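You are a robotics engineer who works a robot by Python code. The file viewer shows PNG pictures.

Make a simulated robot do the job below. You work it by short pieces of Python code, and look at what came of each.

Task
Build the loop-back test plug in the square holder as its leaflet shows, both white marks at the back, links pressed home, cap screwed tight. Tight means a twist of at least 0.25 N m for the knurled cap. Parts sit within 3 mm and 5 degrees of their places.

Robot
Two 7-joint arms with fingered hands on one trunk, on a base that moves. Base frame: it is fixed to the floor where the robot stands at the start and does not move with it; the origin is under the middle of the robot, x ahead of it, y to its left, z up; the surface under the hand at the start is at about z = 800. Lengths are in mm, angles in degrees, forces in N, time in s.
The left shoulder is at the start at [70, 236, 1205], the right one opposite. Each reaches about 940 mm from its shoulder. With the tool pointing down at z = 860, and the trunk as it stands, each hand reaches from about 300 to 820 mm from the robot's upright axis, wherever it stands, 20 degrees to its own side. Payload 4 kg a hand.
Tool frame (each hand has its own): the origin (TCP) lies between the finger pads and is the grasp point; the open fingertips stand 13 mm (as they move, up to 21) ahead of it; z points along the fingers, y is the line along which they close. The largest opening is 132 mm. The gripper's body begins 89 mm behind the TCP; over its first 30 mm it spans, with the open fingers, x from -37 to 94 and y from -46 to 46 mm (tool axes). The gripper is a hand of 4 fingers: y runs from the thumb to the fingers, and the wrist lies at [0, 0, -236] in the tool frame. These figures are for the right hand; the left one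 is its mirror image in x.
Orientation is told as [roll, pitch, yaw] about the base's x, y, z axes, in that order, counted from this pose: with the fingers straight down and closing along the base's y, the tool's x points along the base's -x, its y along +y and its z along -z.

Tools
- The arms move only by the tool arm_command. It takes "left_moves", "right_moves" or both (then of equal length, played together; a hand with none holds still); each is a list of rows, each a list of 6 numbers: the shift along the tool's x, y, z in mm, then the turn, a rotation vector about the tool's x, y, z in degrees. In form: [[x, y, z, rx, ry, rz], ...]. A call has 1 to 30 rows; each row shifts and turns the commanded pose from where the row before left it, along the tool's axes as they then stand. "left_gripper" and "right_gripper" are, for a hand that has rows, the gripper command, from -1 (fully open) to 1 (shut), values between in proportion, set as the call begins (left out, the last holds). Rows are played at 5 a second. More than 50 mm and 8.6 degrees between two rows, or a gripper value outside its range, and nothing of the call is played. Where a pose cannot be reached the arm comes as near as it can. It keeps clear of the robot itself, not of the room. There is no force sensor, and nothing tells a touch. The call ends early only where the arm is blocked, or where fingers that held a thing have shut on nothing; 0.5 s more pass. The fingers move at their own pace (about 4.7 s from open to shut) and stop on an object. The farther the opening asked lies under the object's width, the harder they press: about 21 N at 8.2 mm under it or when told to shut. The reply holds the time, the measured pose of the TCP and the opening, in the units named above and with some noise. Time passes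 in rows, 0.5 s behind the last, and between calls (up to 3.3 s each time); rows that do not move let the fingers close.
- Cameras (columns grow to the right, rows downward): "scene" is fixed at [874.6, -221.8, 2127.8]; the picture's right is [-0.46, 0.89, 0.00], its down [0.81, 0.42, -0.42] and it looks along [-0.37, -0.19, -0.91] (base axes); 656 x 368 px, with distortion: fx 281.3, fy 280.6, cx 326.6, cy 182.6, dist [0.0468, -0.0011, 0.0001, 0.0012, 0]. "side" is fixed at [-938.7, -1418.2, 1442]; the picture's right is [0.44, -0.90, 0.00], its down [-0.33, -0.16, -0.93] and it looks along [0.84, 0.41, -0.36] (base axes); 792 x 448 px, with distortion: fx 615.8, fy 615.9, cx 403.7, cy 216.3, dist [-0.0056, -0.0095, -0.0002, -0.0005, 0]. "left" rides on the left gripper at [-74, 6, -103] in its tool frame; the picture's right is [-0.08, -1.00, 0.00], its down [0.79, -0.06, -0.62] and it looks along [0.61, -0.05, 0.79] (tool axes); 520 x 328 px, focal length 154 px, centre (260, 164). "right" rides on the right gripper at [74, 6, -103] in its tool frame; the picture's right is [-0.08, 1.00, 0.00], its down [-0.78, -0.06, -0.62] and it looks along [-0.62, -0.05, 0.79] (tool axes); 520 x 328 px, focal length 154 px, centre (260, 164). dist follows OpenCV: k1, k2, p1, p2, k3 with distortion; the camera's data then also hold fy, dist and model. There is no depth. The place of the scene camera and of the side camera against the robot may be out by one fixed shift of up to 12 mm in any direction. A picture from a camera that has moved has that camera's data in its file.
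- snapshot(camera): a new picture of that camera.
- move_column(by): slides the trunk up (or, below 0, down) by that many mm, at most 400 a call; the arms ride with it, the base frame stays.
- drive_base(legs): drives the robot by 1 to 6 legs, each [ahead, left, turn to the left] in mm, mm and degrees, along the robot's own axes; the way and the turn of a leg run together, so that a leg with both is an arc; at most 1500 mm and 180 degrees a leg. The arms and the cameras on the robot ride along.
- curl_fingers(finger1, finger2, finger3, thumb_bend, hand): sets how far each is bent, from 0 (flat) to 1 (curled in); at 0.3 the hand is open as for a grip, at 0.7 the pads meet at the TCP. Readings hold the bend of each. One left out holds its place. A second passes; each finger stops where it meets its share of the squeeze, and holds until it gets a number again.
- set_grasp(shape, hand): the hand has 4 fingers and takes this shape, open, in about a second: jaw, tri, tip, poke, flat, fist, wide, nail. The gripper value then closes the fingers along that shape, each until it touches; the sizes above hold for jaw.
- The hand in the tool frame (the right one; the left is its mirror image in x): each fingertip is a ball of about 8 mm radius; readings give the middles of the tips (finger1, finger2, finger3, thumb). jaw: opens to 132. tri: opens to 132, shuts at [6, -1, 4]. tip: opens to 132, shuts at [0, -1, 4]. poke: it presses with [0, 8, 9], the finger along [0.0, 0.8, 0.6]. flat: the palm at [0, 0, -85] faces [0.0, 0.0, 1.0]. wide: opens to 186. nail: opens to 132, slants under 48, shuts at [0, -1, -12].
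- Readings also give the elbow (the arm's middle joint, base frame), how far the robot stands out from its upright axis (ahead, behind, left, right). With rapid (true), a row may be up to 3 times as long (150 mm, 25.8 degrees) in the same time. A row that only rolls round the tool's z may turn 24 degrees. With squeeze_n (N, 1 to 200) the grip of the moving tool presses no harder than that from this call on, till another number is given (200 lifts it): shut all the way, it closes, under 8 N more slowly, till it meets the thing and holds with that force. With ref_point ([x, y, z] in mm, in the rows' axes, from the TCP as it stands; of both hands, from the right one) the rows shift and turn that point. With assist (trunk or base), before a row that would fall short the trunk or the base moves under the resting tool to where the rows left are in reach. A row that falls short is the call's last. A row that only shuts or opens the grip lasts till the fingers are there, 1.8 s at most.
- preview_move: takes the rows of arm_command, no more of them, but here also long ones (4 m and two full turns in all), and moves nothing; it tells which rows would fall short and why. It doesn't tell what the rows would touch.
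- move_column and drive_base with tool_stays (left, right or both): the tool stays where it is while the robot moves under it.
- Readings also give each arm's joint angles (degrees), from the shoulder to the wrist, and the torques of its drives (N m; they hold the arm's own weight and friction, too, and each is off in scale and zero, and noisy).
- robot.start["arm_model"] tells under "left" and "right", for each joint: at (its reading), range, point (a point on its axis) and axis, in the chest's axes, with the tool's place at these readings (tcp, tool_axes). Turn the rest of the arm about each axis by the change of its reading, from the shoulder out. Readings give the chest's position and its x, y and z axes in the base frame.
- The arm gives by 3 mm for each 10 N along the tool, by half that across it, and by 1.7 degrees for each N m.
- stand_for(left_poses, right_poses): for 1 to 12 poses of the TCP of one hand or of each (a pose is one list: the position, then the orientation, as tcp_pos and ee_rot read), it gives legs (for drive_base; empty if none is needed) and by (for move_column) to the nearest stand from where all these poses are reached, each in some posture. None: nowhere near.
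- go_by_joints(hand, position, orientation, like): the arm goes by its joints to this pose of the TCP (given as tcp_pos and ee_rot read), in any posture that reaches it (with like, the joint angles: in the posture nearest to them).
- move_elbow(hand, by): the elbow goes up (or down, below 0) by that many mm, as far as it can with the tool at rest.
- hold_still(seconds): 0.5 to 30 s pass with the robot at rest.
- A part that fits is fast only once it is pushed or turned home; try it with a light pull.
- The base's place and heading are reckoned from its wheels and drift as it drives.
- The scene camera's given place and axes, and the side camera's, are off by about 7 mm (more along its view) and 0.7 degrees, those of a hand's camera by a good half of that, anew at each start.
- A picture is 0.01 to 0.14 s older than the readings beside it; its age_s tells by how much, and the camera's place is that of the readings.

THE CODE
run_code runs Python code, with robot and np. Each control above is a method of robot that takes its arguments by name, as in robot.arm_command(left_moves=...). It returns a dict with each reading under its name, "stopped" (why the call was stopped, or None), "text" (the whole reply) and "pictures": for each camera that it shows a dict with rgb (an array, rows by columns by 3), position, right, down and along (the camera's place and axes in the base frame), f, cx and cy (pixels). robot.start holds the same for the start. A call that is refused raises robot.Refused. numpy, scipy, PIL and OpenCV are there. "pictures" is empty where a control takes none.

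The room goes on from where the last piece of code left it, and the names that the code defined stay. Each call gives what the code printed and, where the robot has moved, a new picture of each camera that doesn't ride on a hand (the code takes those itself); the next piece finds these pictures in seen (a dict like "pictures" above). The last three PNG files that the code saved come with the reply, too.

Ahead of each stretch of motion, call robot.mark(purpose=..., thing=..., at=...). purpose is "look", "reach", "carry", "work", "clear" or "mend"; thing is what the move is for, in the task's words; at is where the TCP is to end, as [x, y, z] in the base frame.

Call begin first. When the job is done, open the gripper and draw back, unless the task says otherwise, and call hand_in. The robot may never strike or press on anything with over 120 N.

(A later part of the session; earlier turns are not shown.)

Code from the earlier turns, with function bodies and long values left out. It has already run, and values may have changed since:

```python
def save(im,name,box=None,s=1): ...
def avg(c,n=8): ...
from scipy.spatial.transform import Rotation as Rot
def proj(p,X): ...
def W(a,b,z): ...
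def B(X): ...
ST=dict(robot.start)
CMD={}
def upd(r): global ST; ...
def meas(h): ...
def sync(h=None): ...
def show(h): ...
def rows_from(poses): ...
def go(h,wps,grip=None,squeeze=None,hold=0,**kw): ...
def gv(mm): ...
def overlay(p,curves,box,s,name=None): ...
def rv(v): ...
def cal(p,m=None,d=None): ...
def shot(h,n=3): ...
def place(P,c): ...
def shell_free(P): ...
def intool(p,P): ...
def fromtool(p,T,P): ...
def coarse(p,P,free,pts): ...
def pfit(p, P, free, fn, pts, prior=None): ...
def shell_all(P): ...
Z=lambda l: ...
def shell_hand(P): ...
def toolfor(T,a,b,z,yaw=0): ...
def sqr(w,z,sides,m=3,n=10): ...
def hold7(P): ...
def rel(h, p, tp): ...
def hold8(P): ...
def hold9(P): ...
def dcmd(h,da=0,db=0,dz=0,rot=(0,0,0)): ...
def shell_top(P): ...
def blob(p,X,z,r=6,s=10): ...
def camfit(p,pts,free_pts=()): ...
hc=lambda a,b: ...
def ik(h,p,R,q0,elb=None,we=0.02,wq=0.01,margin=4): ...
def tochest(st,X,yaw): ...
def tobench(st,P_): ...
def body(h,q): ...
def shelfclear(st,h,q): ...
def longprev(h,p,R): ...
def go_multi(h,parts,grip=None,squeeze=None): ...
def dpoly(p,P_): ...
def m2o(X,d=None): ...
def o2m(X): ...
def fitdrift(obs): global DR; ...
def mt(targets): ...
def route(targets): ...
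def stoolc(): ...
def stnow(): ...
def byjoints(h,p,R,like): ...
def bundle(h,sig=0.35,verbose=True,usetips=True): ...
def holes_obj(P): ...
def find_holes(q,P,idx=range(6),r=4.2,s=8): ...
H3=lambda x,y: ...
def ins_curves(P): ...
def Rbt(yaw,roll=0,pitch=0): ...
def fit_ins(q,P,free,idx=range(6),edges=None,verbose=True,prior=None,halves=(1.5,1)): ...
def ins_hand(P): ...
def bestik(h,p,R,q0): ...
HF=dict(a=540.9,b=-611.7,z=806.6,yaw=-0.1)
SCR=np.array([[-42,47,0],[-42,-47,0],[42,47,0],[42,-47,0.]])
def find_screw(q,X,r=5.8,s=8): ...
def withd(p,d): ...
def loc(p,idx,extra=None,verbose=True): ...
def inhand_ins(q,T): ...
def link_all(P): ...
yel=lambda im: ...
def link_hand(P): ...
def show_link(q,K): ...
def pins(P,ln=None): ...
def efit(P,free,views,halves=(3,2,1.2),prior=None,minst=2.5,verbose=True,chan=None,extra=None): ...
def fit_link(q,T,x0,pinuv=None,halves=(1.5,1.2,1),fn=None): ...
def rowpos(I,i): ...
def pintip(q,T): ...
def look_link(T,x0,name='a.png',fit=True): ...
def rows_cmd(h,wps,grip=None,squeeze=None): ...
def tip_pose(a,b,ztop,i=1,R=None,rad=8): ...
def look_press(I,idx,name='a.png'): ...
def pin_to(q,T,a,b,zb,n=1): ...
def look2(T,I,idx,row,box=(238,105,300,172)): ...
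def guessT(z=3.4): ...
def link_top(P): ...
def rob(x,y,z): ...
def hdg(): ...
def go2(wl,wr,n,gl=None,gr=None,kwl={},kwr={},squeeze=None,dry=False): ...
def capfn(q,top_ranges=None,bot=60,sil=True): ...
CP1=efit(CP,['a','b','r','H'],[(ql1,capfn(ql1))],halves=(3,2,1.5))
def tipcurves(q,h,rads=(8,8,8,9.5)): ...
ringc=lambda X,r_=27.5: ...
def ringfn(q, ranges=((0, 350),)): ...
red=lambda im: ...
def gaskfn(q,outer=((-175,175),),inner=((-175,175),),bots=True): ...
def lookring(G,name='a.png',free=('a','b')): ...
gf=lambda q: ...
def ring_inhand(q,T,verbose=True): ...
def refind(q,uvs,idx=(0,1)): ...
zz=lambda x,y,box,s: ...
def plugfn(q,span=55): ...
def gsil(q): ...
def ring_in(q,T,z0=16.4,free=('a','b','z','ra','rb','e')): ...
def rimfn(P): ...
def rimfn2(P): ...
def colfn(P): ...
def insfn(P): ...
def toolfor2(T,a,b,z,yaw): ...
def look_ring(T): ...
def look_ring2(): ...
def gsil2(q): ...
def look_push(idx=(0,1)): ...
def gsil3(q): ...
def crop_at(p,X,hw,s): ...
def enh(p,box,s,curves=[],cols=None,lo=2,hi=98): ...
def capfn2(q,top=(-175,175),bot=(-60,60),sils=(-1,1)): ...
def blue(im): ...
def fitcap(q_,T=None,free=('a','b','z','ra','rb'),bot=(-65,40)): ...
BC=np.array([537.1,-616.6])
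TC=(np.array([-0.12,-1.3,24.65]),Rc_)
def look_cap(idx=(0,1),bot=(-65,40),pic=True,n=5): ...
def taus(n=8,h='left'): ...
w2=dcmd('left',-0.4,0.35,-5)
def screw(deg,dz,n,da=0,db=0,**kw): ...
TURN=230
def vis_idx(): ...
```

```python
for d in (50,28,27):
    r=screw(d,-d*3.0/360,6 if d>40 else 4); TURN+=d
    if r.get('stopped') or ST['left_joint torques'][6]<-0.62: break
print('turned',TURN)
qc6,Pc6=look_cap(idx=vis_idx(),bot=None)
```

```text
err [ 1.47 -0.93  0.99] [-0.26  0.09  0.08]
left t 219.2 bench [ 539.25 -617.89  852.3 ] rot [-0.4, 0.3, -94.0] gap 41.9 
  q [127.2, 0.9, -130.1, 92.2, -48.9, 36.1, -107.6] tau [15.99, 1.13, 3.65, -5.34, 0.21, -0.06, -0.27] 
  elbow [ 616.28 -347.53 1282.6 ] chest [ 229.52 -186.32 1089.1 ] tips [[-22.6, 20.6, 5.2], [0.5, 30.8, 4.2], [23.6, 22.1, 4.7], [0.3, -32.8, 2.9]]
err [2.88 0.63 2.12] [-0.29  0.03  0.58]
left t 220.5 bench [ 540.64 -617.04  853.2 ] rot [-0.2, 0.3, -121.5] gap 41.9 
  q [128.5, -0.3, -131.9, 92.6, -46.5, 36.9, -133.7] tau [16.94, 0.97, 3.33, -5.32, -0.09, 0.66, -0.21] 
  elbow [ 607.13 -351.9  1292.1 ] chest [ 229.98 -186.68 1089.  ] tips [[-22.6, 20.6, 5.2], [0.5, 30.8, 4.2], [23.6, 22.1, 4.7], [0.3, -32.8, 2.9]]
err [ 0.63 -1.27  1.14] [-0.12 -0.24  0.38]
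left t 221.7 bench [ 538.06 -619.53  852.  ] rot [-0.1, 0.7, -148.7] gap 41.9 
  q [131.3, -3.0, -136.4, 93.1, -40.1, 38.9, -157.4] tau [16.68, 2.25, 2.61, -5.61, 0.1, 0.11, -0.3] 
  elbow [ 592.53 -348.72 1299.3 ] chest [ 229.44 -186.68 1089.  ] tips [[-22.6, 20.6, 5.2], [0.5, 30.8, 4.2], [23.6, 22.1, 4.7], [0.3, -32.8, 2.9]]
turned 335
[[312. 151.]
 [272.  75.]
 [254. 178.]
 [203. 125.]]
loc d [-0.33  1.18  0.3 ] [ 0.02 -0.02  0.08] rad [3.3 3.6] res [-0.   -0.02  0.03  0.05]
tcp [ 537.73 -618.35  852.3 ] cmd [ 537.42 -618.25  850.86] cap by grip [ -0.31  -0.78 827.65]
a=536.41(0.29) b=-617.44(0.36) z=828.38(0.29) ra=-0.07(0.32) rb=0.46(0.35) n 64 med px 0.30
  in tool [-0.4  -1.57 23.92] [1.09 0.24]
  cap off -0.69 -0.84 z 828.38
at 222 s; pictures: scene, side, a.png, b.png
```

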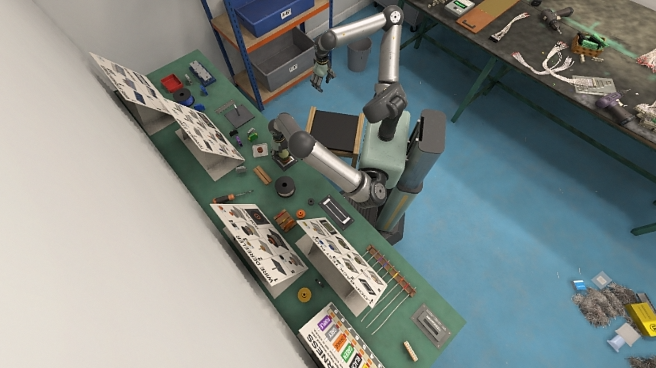

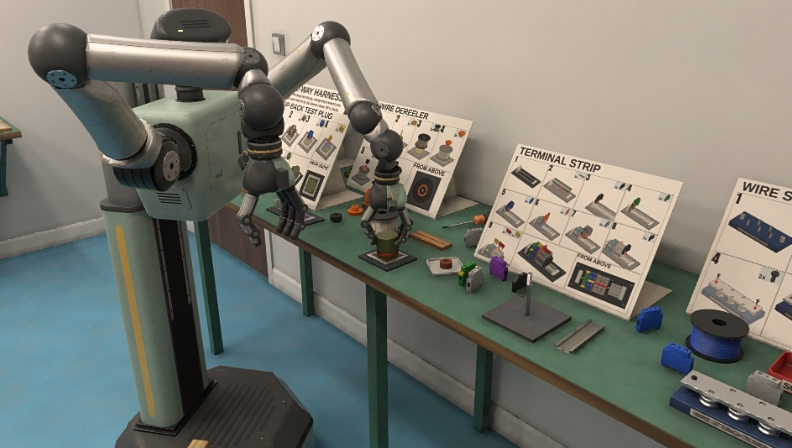

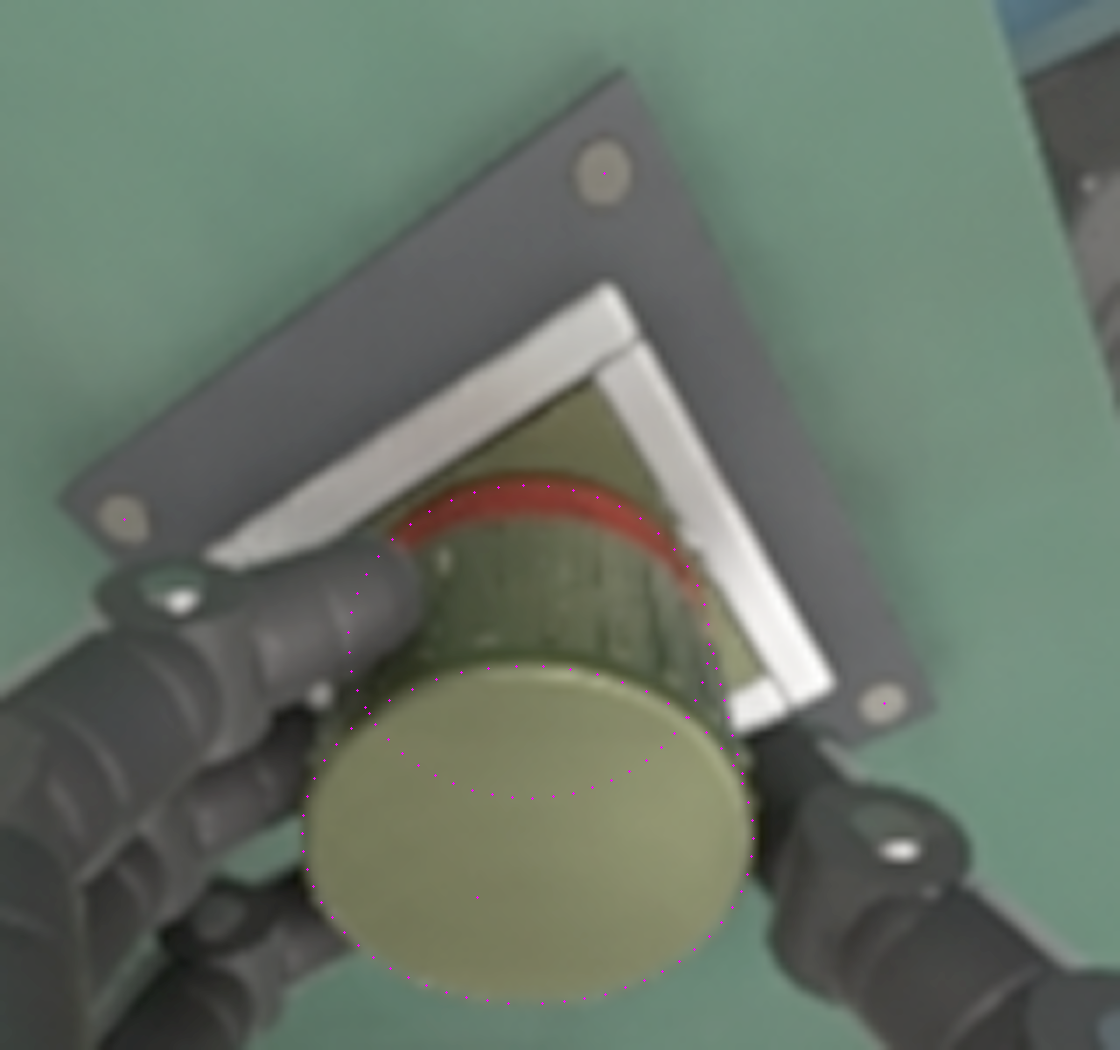

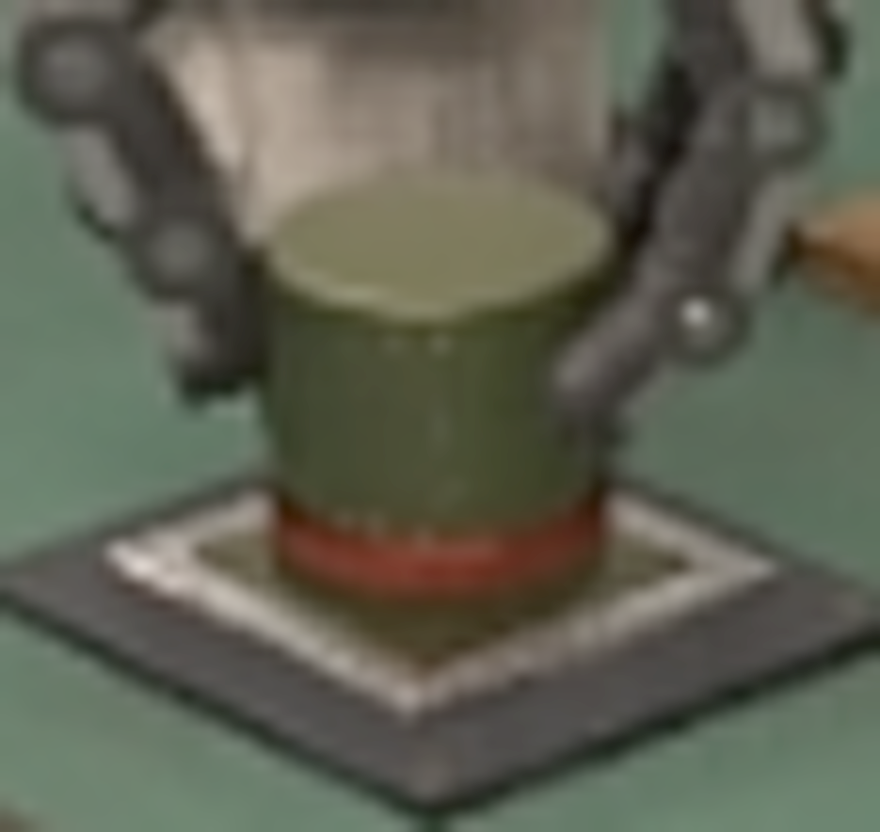

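```python
robot.mark(purpose='work',thing='knurled cap',at=CMD['left'][0].tolist())
r=upd(robot.arm_command(left_moves=[[0.]*6],left_gripper=float(gv(66)))); show('left')
tips=np.array(ST['left_fingertips']); cl=np.hypot(tips[:,0]-TC[0][0],tips[:,1]-TC[0][1])-34.5; print('clear',cl)
screw(-335,2.4,19,dry=True)
if cl.min()>3.5:
    screw(-335,2.4,19)
    p_=shot('left',5); q_=loc(p_,(0,1)); print('tcp',B(q_['tcp']),'cmd',B(CMD['left'][0]),'grip centre',B(q_['tcp']+q_['Rt']@TC[0])-[BC[0],BC[1],0])
    P_=dict(CP1,a=BC[0],b=BC[1],z=827.6); f_=capfn2(q_,bot=(-50,50),sils=(-1,1)); P_=efit(P_,['a','b','z'],[(q_,f_)])
    save(overlay(q_,[place(HF,SCR)]+[place(P_,c) for c in f_(P_)],(185,50,345,200),7),'a.png')
    overlay(avg('side',4),[],(360,220,415,272),16,'b.png')
```

```text
left t 223.3 bench [ 539.37 -618.49  850.2 ] rot [0.0, 0.7, -148.8] gap 67.2 
  q [131.1, -3.0, -136.5, 93.3, -40.0, 38.7, -157.5] tau [18.7, 3.18, 4.41, -7.63, 0.18, -0.14, -0.24] 
  elbow [ 587.55 -349.99 1298.1 ] chest [ 229.28 -187.38 1089.5 ] tips [[-23.1, 41.4, 5.5], [-0.2, 42.0, 4.9], [23.2, 41.1, 5.1], [0.4, -43.6, 3.0]]
clear [13.99  8.8  13.89  7.8 ]
every row is in reach
left fingertips at the last pose, as now bent (base frame): [[263.0, -814.0, 847.0], [286.0, -812.0, 847.0], [308.0, -809.0, 847.0], [277.0, -727.0, 849.0]]
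err [ 2.34 -2.07 -0.26] [ 0.27 -0.01  0.48]
left t 227.6 bench [ 539.25 -620.68  853.  ] rot [-0.6, 0.6, -173.6] gap 66.2 
  q [114.1, 5.9, -110.9, 86.6, -74.0, 25.2, 161.2] tau [20.55, 0.95, 7.94, -5.56, 0.08, -0.06, -0.21] 
  elbow [ 653.71 -361.33 1222.6 ] chest [ 229.54 -187.49 1089.2 ] tips [[-23.1, 41.4, 5.5], [-0.6, 40.5, 4.4], [23.2, 41.1, 5.1], [0.3, -42.8, 2.8]]
loc d [-0.96  2.19 -1.15] [ 0.01 -0.01  0.08] rad [3.5 3.2] res [ 0.01 -0.08  0.04  0.06]
tcp [ 538.28 -618.48  851.85] cmd [ 536.91 -618.61  853.26] grip centre [  0.62  -0.42 827.22]
a=536.44(0.11) b=-617.22(0.10) z=828.71(0.17) n 83 med px 0.35
at 228 s; pictures: scene, side, a.png, b.png
```

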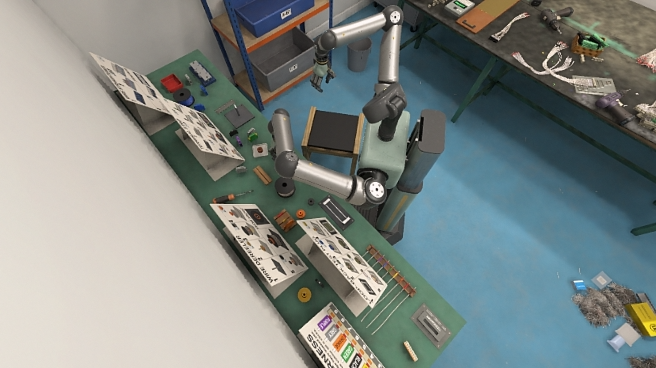

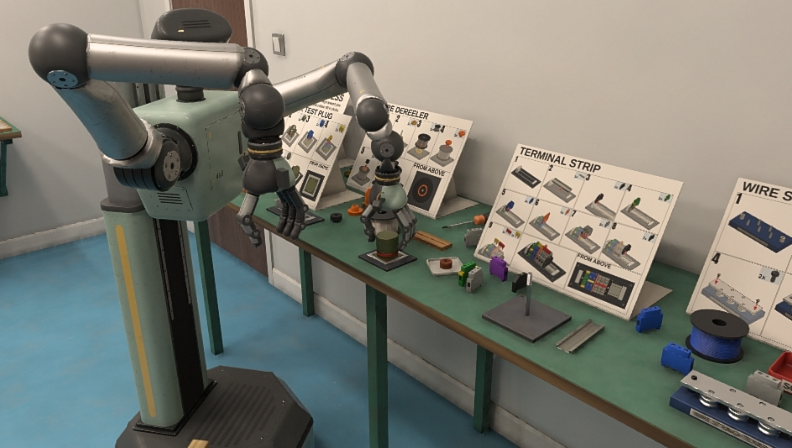

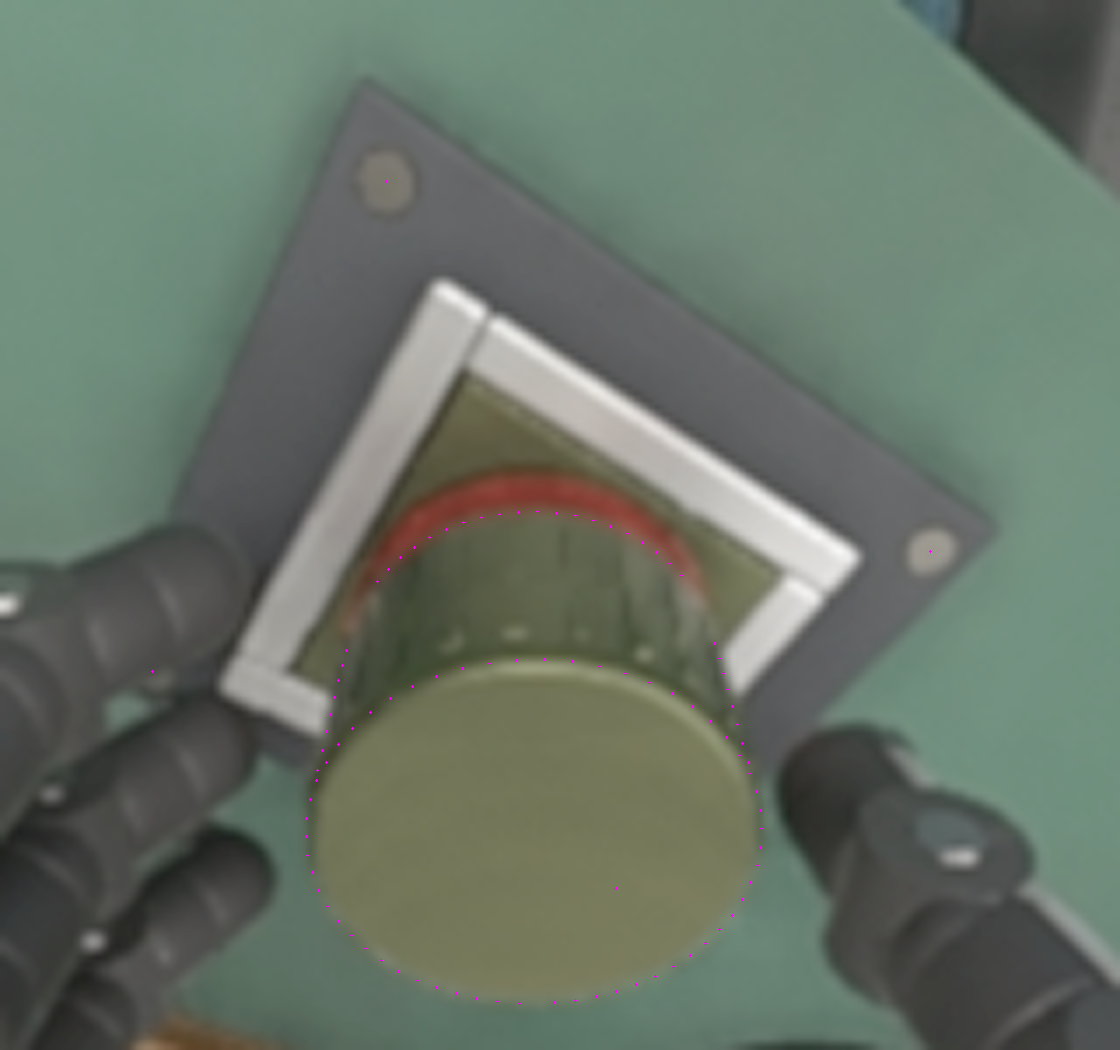

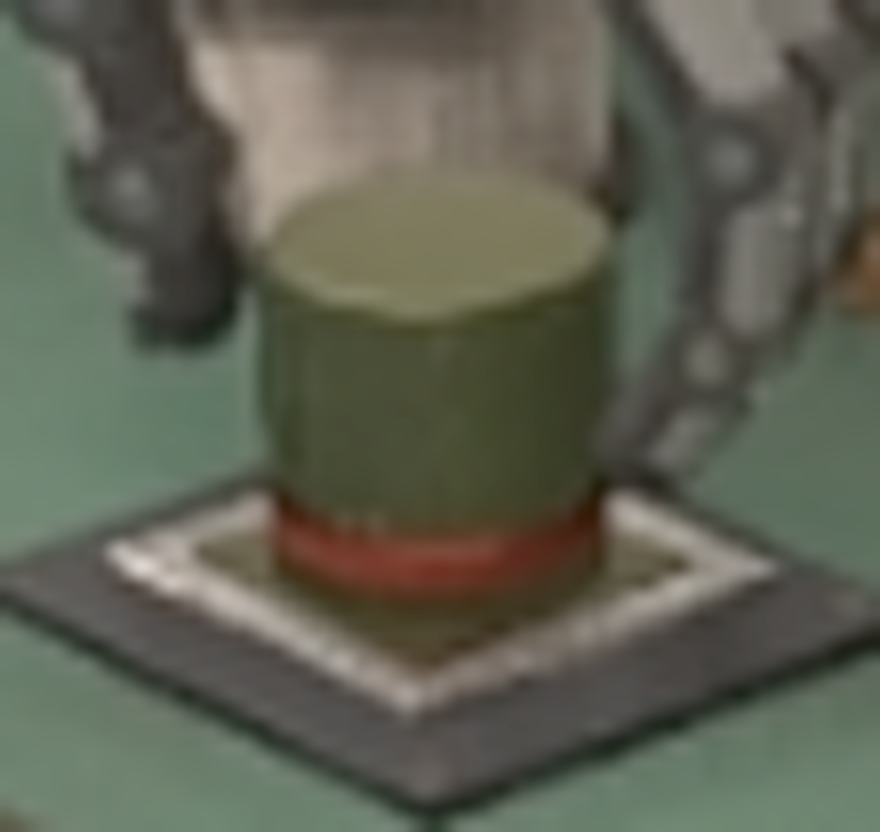

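```python
robot.mark(purpose='work',thing='knurled cap',at=CMD['left'][0].tolist())
go('left',[dcmd('left',-0.6,0,0.3)],grip=1,squeeze=18,hold=7,n=1); show('left')
tips=np.array(ST['left_fingertips']); cl=np.hypot(tips[:,0]-TC[0][0],tips[:,1]-TC[0][1])-34.5; print('clear',cl)
if cl.max()<1.2:
    for i,d in enumerate((55,45,45,45,50,50,45)):
        r=screw(d,-d*2.5/360-(1.2 if i==0 else 0),5); TURN+=d
        if r.get('stopped') or ST['left_joint torques'][6]<-0.52: break
    print('turned',TURN)
    qc7,Pc7=look_cap(idx=vis_idx(),bot=None)
```

```text
err [ 1.42 -0.62 -2.56] [ 0.28 -0.11  0.28]
left t 230.9 bench [ 537.73 -619.22  851.  ] rot [-0.6, 0.7, -173.8] gap 42.3 
  q [114.1, 6.0, -110.8, 87.0, -74.0, 25.0, 161.3] tau [21.18, 1.16, 7.93, -5.04, 0.07, 0.03, -0.24] 
  elbow [ 653.71 -361.33 1222.6 ] chest [ 229.48 -187.62 1089.2 ] tips [[-22.7, 21.9, 5.0], [-0.4, 32.5, 4.3], [24.1, 23.1, 5.1], [-0.3, -34.1, 3.5]]
clear [-2.13 -0.7  -0.12 -1.7 ]
err [ 3.13 -0.06 -0.37] [ 0.08 -0.15  0.28]
left t 232.3 bench [ 538.11 -618.54  851.6 ] rot [-0.5, 0.6, 131.2] gap 42.0 
  q [119.9, 4.1, -119.0, 89.8, -64.2, 29.5, 111.0] tau [18.93, 0.44, 7.31, -5.98, 0.94, 0.28, -0.21] 
  elbow [ 638.02 -355.89 1249.2 ] chest [ 229.49 -187.09 1089.4 ] tips [[-22.7, 21.9, 5.0], [-0.4, 32.5, 4.3], [24.1, 23.1, 5.1], [-0.3, -34.1, 3.5]]
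err [ 3.52 -0.63 -0.26] [ 0.14 -0.28 -0.12]
left t 233.6 bench [ 537.87 -618.21  851.4 ] rot [-0.6, 0.4, 85.8] gap 42.0 
  q [124.4, 2.2, -125.4, 91.9, -55.4, 32.6, 70.0] tau [19.25, 1.17, 7.07, -6.46, 1.05, 0.09, -0.21] 
  elbow [ 624.62 -352.25 1274.5 ] chest [ 229.13 -187.54 1089.9 ] tips [[-22.7, 21.9, 5.0], [-0.4, 32.5, 4.3], [23.1, 22.1, 5.1], [-0.3, -34.1, 3.5]]
err [ 2.9  -0.92  0.25] [-0.03 -0.37 -0.12]
left t 234.9 bench [ 537.45 -617.4   851.6 ] rot [-0.6, 0.3, 40.8] gap 42.0 
  q [128.4, 0.5, -130.8, 94.0, -47.2, 34.9, 29.2] tau [18.17, 1.09, 7.43, -5.9, 1.07, 0.61, -0.24] 
  elbow [ 608.81 -347.61 1290.6 ] chest [ 227.87 -186.21 1089.3 ] tips [[-22.7, 21.9, 5.0], [-0.4, 32.5, 4.3], [23.1, 22.1, 5.1], [-0.3, -34.1, 3.5]]
err [ 1.67 -2.1  -1.14] [-0.08 -0.16 -0.12]
left t 236.2 bench [ 537.13 -617.95  849.9 ] rot [-0.4, 0.4, -4.2] gap 42.0 
  q [127.1, 1.6, -129.2, 93.5, -49.3, 34.3, -17.1] tau [17.07, 1.67, 6.0, -5.82, 0.56, 0.43, -0.26] 
  elbow [ 617.2  -345.46 1283.5 ] chest [ 227.79 -186.02 1089.3 ] tips [[-22.7, 21.9, 5.0], [-0.4, 32.5, 4.3], [23.1, 22.1, 5.1], [-0.3, -34.1, 3.5]]
err [ 1.25 -0.78 -0.39] [-0.23  0.04 -0.02]
left t 237.6 bench [ 537.91 -616.91  850.3 ] rot [-0.5, 0.4, -54.1] gap 41.8 
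  q [127.0, 1.5, -129.7, 93.1, -48.7, 35.2, -67.4] tau [18.33, 1.91, 4.62, -6.53, -0.04, 0.87, -0.3] 
  elbow [ 618.41 -346.39 1283.4 ] chest [ 229.57 -187.59 1090.1 ] tips [[-22.7, 21.9, 5.0], [-0.4, 32.5, 4.3], [23.1, 22.1, 5.1], [-0.3, -34.1, 3.5]]
err [ 1.39 -0.93  0.56] [ 0.05  0.06 -0.42]
left t 239.0 bench [ 538.6  -618.14  850.9 ] rot [-0.4, 0.6, -104.5] gap 41.7 
  q [126.8, 0.7, -129.9, 92.0, -49.4, 36.0, -118.1] tau [18.08, 2.47, 3.76, -6.71, -0.08, -0.25, -0.28] 
  elbow [ 615.33 -348.96 1281.3 ] chest [ 229.47 -187.31 1090.1 ] tips [[-22.7, 21.9, 5.0], [-0.4, 32.5, 4.3], [23.1, 22.1, 5.1], [-0.3, -34.1, 3.5]]
err [ 1.56 -0.72  1.07] [ 0.13 -0.08  0.08]
left t 240.3 bench [ 538.38 -618.97  851.1 ] rot [-0.4, 0.7, -149.0] gap 41.7 
  q [129.9, -2.2, -134.8, 92.6, -42.6, 38.3, -159.0] tau [17.71, 2.69, 3.78, -7.06, 0.55, -0.22, -0.22] 
  elbow [ 597.17 -351.33 1297.1 ] chest [ 228.03 -186.36 1089.  ] tips [[-22.7, 21.9, 5.0], [-0.4, 32.5, 4.3], [23.1, 22.1, 5.1], [-0.3, -34.1, 3.5]]
turned 670
[[312. 150.]
 [271.  75.]
 [253. 178.]
 [203. 125.]]
loc d [-1.2   1.22 -1.31] [0.08 0.02 0.1 ] rad [3.3 3.4] res [-0.04 -0.02  0.09  0.01]
tcp [ 537.18 -617.75  849.79] cmd [ 536.82 -618.25  850.03] cap by grip [ -0.97  -0.09 825.16]
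a=537.78(0.26) b=-615.78(0.37) z=825.50(0.28) ra=0.54(0.34) rb=-1.39(0.31) n 62 med px 0.20
  in tool [ 1.62 -0.55 24.32] [-0.53 -1.19]
  cap off 0.68 0.82 z 825.5
at 240 s; pictures: scene, side, a.png, b.png
```

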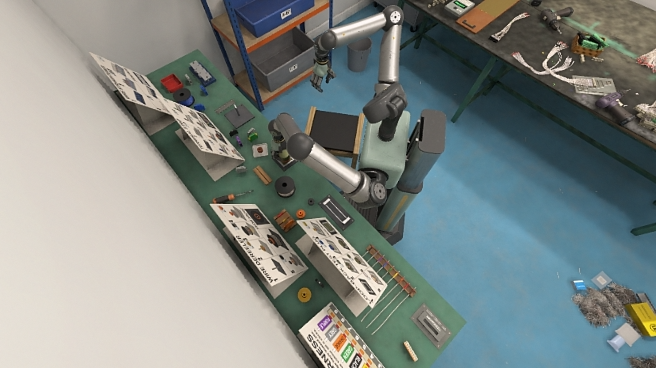

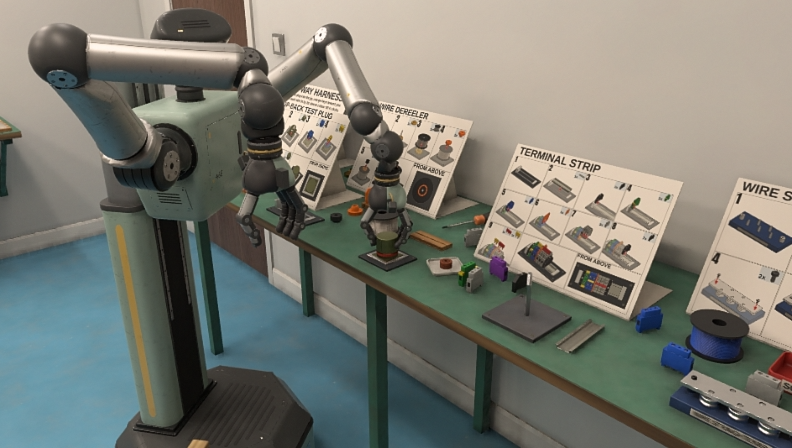

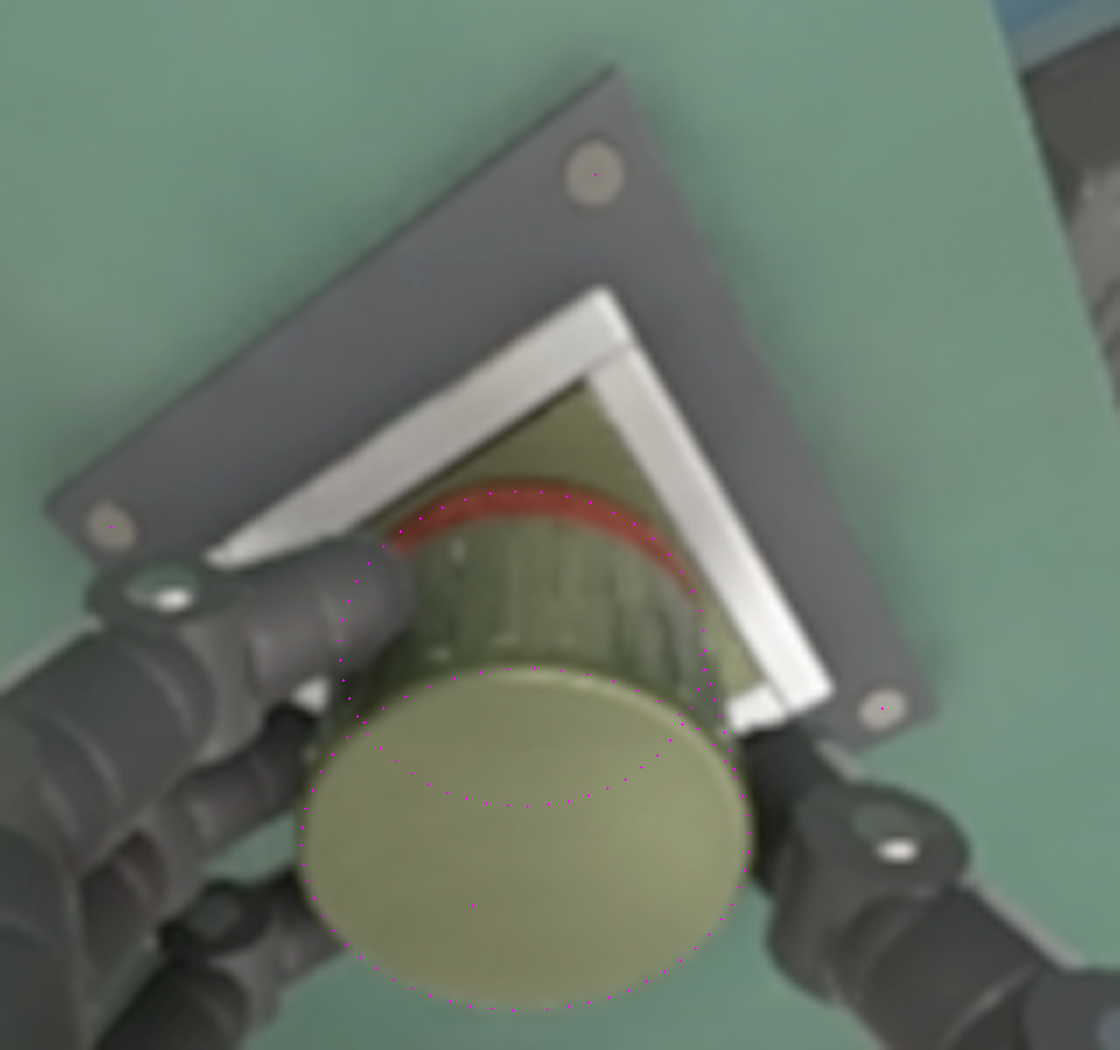

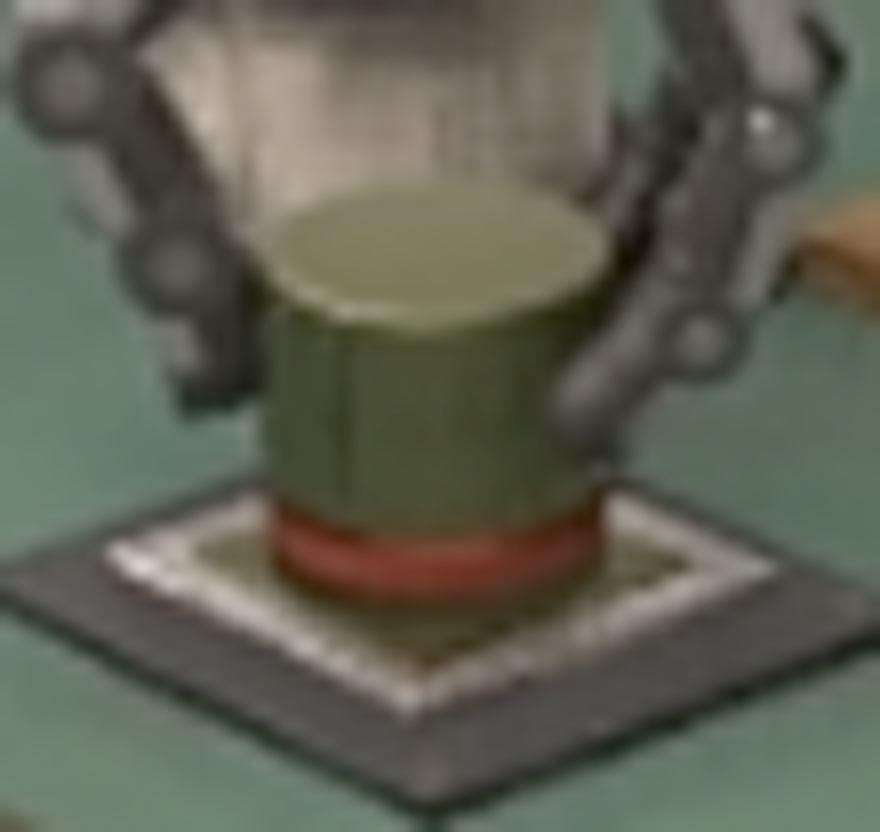

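```python
def regrip(back,dz,squeeze=18):
    robot.mark(purpose='work',thing='knurled cap',at=CMD['left'][0].tolist())
    upd(robot.arm_command(left_moves=[[0.]*6],left_gripper=float(gv(64))))
    tips=np.array(ST['left_fingertips']); cl=np.hypot(tips[:,0]-TC[0][0],tips[:,1]-TC[0][1])-34.5; print('clear',cl)
    if cl.min()<3.5: return False
    r=screw(-back,dz,int(np.ceil(back*1.3/23)))
    if r.get('stopped'): return False
    global p_open
    p_open=shot('left',3)
    upd(robot.arm_command(left_moves=[[0.]*6],left_gripper=1.0,squeeze_n=squeeze)); show('left')
    tips=np.array(ST['left_fingertips']); cl=np.hypot(tips[:,0]-TC[0][0],tips[:,1]-TC[0][1])-34.5; print('clear',cl)
    return cl.max()<1.2
if regrip(338,1.0):
    for i,d in enumerate((65,60,55,55,55,52)):
        r=screw(d,-d*2.5/360-(1.2 if i==0 else 0),5); TURN+=d
        if r.get('stopped') or ST['left_joint torques'][6]<-0.52: break
    print('turned',TURN)
qc8,Pc8=look_cap(idx=vis_idx(),bot=None)
```

```text
clear [12.71  7.   12.94  7.6 ]
err [ 2.27 -0.83 -1.93] [ 0.09 -0.13  0.28]
left t 246.1 bench [ 538.65 -619.41  849.1 ] rot [-0.4, 0.7, -170.8] gap 64.5 
  q [115.0, 5.7, -112.6, 87.5, -71.9, 25.8, 165.2] tau [20.21, 2.12, 7.88, -5.33, 0.1, -0.06, -0.31] 
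  elbow [ 652.55 -360.81 1226.6 ] chest [ 227.58 -186.85 1088.8 ] tips [[-23.0, 40.0, 4.7], [-0.3, 40.2, 5.2], [23.4, 39.9, 5.5], [0.6, -42.0, 2.4]]
left t 248.3 bench [ 539.17 -619.64  848.6 ] rot [-0.3, 0.6, -171.0] gap 41.5 
  q [115.0, 5.7, -112.6, 87.5, -71.8, 25.7, 165.0] tau [20.71, 1.22, 7.83, -5.66, 0.19, 0.13, -0.22] 
  elbow [ 652.55 -360.81 1226.6 ] chest [ 228.   -187.12 1088.8 ] tips [[-23.3, 20.7, 5.1], [0.1, 31.0, 5.1], [23.7, 21.6, 4.9], [0.1, -34.1, 3.0]]
clear [-2.54 -2.2  -1.46 -1.7 ]
err [ 3.32 -0.57 -0.18] [-0.19  0.03 -0.32]
left t 249.9 bench [ 538.16 -618.95  849.2 ] rot [-0.2, 0.7, 123.6] gap 40.8 
  q [121.2, 3.7, -121.2, 91.0, -60.8, 29.9, 105.3] tau [18.68, 1.81, 6.04, -5.28, 0.18, 0.35, -0.26] 
  elbow [ 635.48 -354.3  1256.5 ] chest [ 229.34 -188.1  1090.5 ] tips [[-22.3, 21.4, 6.0], [0.1, 31.0, 5.1], [23.4, 21.5, 5.2], [0.1, -34.1, 3.0]]
err [ 3.29 -0.85 -1.36] [ 0.07 -0.    0.08]
left t 251.2 bench [ 537.63 -617.87  847.6 ] rot [-0.3, 0.5, 64.0] gap 40.8 
  q [126.6, 1.1, -129.1, 93.3, -49.7, 33.8, 51.0] tau [17.88, 1.59, 4.15, -5.54, 0.33, 0.27, -0.25] 
  elbow [ 616.35 -348.57 1280.7 ] chest [ 229.44 -187.53 1090.7 ] tips [[-22.3, 21.4, 6.0], [0.1, 31.0, 5.1], [22.7, 20.7, 5.3], [0.5, -34.9, 3.3]]
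err [ 2.2   0.77 -1.68] [-0.01 -0.37  0.08]
left t 252.6 bench [ 537.36 -615.19  846.9 ] rot [-0.4, 0.2, 9.0] gap 41.3 
  q [127.0, 1.2, -130.0, 93.7, -48.3, 34.1, -3.6] tau [17.41, 1.33, 4.86, -5.72, 0.5, 0.31, -0.15] 
  elbow [ 616.59 -348.91 1283.7 ] chest [ 228.41 -187.07 1090.  ] tips [[-23.6, 20.9, 5.0], [0.1, 31.0, 5.1], [23.1, 21.2, 7.0], [0.5, -34.9, 3.3]]
err [ 2.89 -1.08 -0.3 ] [-0.17 -0.34  0.08]
left t 254.0 bench [ 539.37 -617.09  847.9 ] rot [-0.2, 0.2, -46.0] gap 41.3 
  q [127.0, 1.1, -130.3, 93.0, -48.4, 35.0, -59.0] tau [17.85, 1.81, 5.71, -4.82, 0.6, 0.4, -0.23] 
  elbow [ 616.89 -349.97 1279.9 ] chest [ 228.27 -186.7  1090.  ] tips [[-23.6, 20.9, 5.0], [0.1, 31.0, 5.1], [23.1, 21.2, 7.0], [0.5, -34.9, 3.3]]
err [ 2.12 -0.94 -0.52] [-0.08 -0.12  0.08]
left t 255.3 bench [ 539.32 -618.08  847.3 ] rot [-0.2, 0.5, -101.0] gap 41.3 
  q [127.5, 0.1, -131.5, 92.4, -47.2, 36.2, -113.6] tau [17.61, 0.78, 4.98, -5.24, 0.5, 0.8, -0.25] 
  elbow [ 609.41 -352.52 1283.5 ] chest [ 228.34 -186.88 1089.7 ] tips [[-23.6, 21.0, 4.7], [0.1, 31.0, 5.1], [23.1, 21.2, 7.0], [0.5, -34.9, 3.3]]
err [ 2.27 -0.94 -0.75] [-0.28 -0.18 -0.02]
left t 256.6 bench [ 539.03 -619.26  846.7 ] rot [0.0, 0.6, -153.1] gap 41.3 
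  q [131.2, -3.6, -137.5, 93.4, -38.2, 38.5, -160.8] tau [17.08, 2.46, 4.34, -4.91, 0.41, 0.78, -0.28] 
  elbow [ 589.07 -351.44 1301.  ] chest [ 228.14 -187.49 1091.  ] tips [[-23.6, 21.0, 4.7], [0.1, 31.0, 5.1], [23.1, 21.2, 7.0], [0.3, -34.1, 2.6]]
turned 1012
[[315. 149.]
 [267.  75.]
 [257. 181.]
 [202. 130.]]
loc d [-1.61  1.37 -0.34] [ 0.02 -0.07  0.7 ] rad [3.3 3. ] res [-0.14 -0.2   0.23  0.24]
tcp [ 537.41 -617.89  846.36] cmd [ 536.75 -618.32  847.45] cap by grip [ -0.54  -0.3  821.71]
a=536.60(0.29) b=-616.24(0.34) z=824.51(0.27) ra=0.42(0.30) rb=-0.55(0.32) n 63 med px 0.14
  in tool [ 0.44 -1.7  21.86] [ 0.01 -0.11]
  cap off -0.5 0.36 z 824.51
at 257 s; pictures: scene, side, a.png, b.png
```

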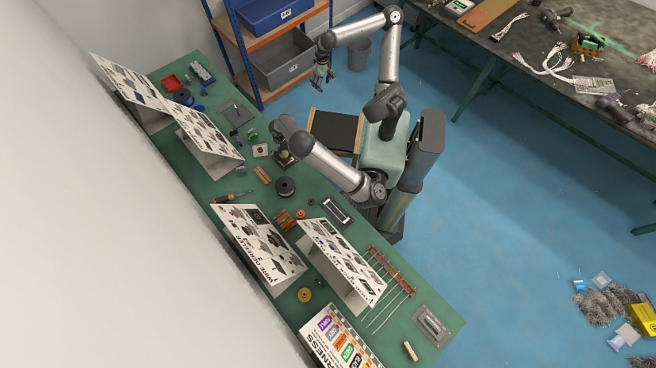

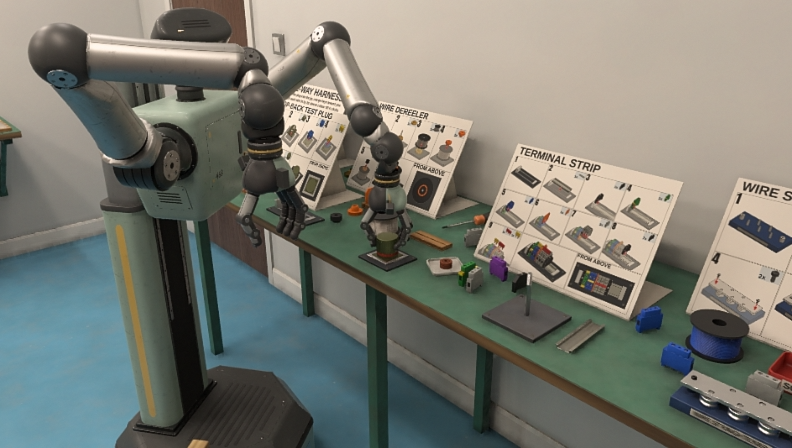

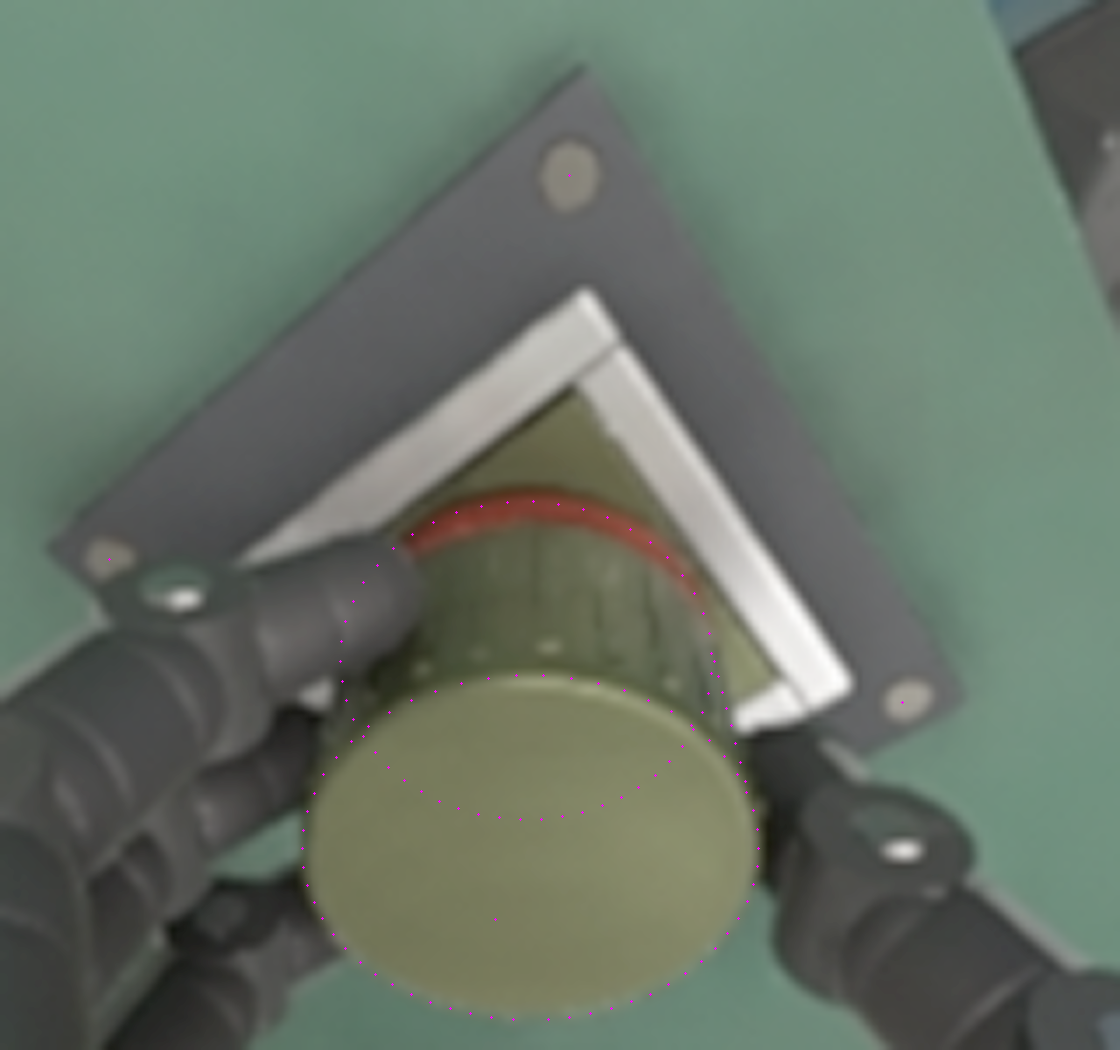

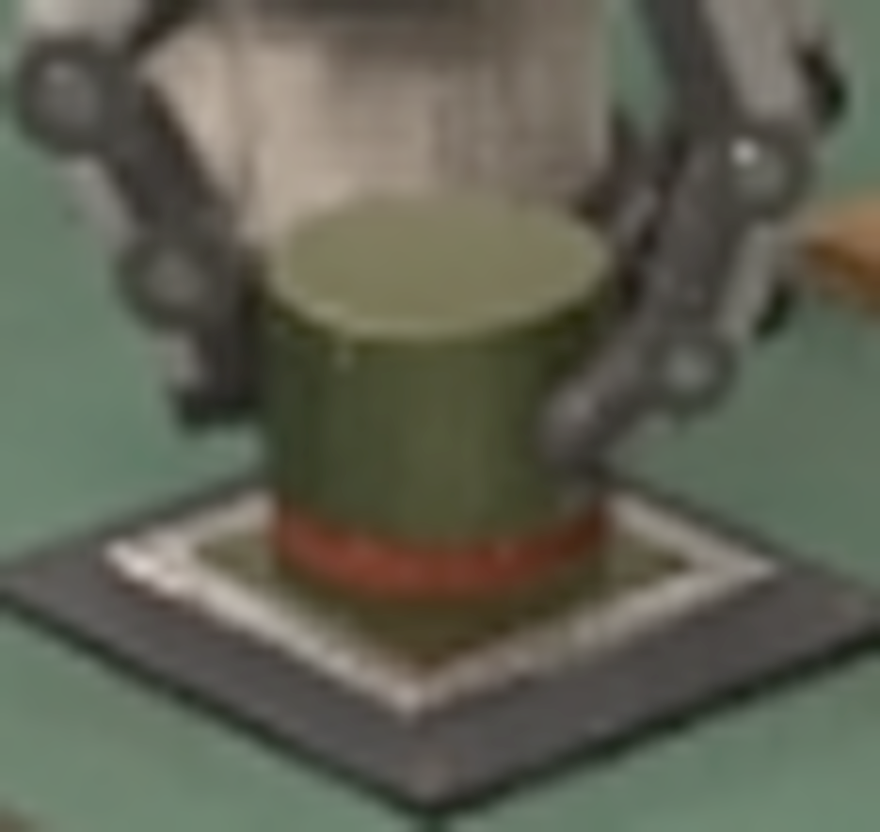

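```python
side_1012=avg('side',5)
if regrip(340,2.0):
    for i,d in enumerate((75,55,55,55,50,50)):
        r=screw(d,-d*2.0/360-(1.2 if i==0 else 0),5 if d<70 else 6); TURN+=d
        if r.get('stopped') or ST['left_joint torques'][6]<-0.52: break
    print('turned',TURN)
qc9,Pc9=look_cap(idx=vis_idx(),bot=None)
```

```text
clear [13.63  7.7  13.05  5.8 ]
err [ 2.94 -0.46 -2.65] [ 0.   -0.24  0.38]
left t 262.7 bench [ 539.27 -619.06  846.8 ] rot [-0.3, 0.8, -172.7] gap 64.5 
  q [113.5, 5.8, -110.8, 86.8, -74.0, 24.3, 162.4] tau [20.43, 2.37, 7.73, -5.1, 0.25, -0.17, -0.18] 
  elbow [ 656.61 -366.11 1216.6 ] chest [ 229.06 -187.36 1088.6 ] tips [[-22.9, 39.9, 4.5], [0.5, 40.4, 4.7], [23.1, 40.2, 4.5], [0.2, -41.6, 2.5]]
left t 264.9 bench [ 539.34 -619.25  846.6 ] rot [-0.4, 0.7, -172.8] gap 41.5 
  q [113.5, 6.0, -110.7, 86.9, -73.9, 24.2, 162.2] tau [20.57, 1.62, 7.91, -5.55, 0.08, 0.11, -0.19] 
  elbow [ 657.18 -358.93 1218.9 ] chest [ 228.72 -187.59 1088.6 ] tips [[-22.8, 20.9, 4.5], [0.0, 31.3, 4.8], [23.4, 22.6, 5.3], [0.0, -34.3, 2.8]]
clear [-2.76 -1.9  -0.97 -1.5 ]
err [ 2.35 -0.5  -1.14] [-0.1  -0.12  0.18]
left t 266.5 bench [ 536.97 -618.66  846.7 ] rot [-0.4, 0.7, 112.1] gap 41.4 
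  q [121.3, 3.3, -121.7, 91.1, -60.3, 29.9, 94.1] tau [18.78, 0.84, 6.85, -4.76, 0.45, 0.84, -0.18] 
  elbow [ 635.65 -353.91 1258.3 ] chest [ 228.79 -187.78 1090.3 ] tips [[-22.8, 20.9, 4.5], [0.0, 31.3, 4.8], [22.9, 21.4, 4.5], [0.0, -34.3, 2.8]]
err [ 1.02 -5.52 -1.13] [-0.24  0.07  0.78]
left t 267.9 bench [ 535.4  -622.37  846.4 ] rot [-0.4, 0.8, 57.7] gap 41.3 
  q [127.2, 0.6, -130.1, 93.4, -48.0, 33.8, 45.6] tau [15.99, 1.04, 3.14, -1.6, -1.29, 2.28, -0.97] 
  elbow [ 612.15 -347.94 1282.8 ] chest [ 227.91 -188.01 1089.2 ] tips [[-22.8, 25.4, 6.7], [0.0, 31.3, 4.8], [22.7, 13.9, 3.8], [0.6, -34.2, 3.2]]
turned 1142
[[207.  94.]
 [231. 172.]
 [301.  82.]
 [297. 166.]]
loc d [-1.24  1.79 -0.68] [0.03 0.02 0.02] rad [3.6 3.5] res [-0.   -0.02 -0.02 -0.01]
tcp [ 534.16 -620.58  845.72] cmd [ 534.38 -616.85  847.53] cap by grip [ -1.55  -4.49 821.08]
code155:6: RuntimeWarning: invalid value encountered in arccos
  al=np.degrees(np.arccos(P['r']/d))
a=537.15(0.14) b=-613.37(0.36) z=826.48(0.26) ra=1.89(0.31) rb=-0.04(0.31) n 53 med px 0.22
  in tool [-7.93 -1.4  19.14] [ 2.68 -0.71]
  cap off 0.05 3.23 z 826.48
at 268 s; pictures: scene, side, a.png, b.png
```

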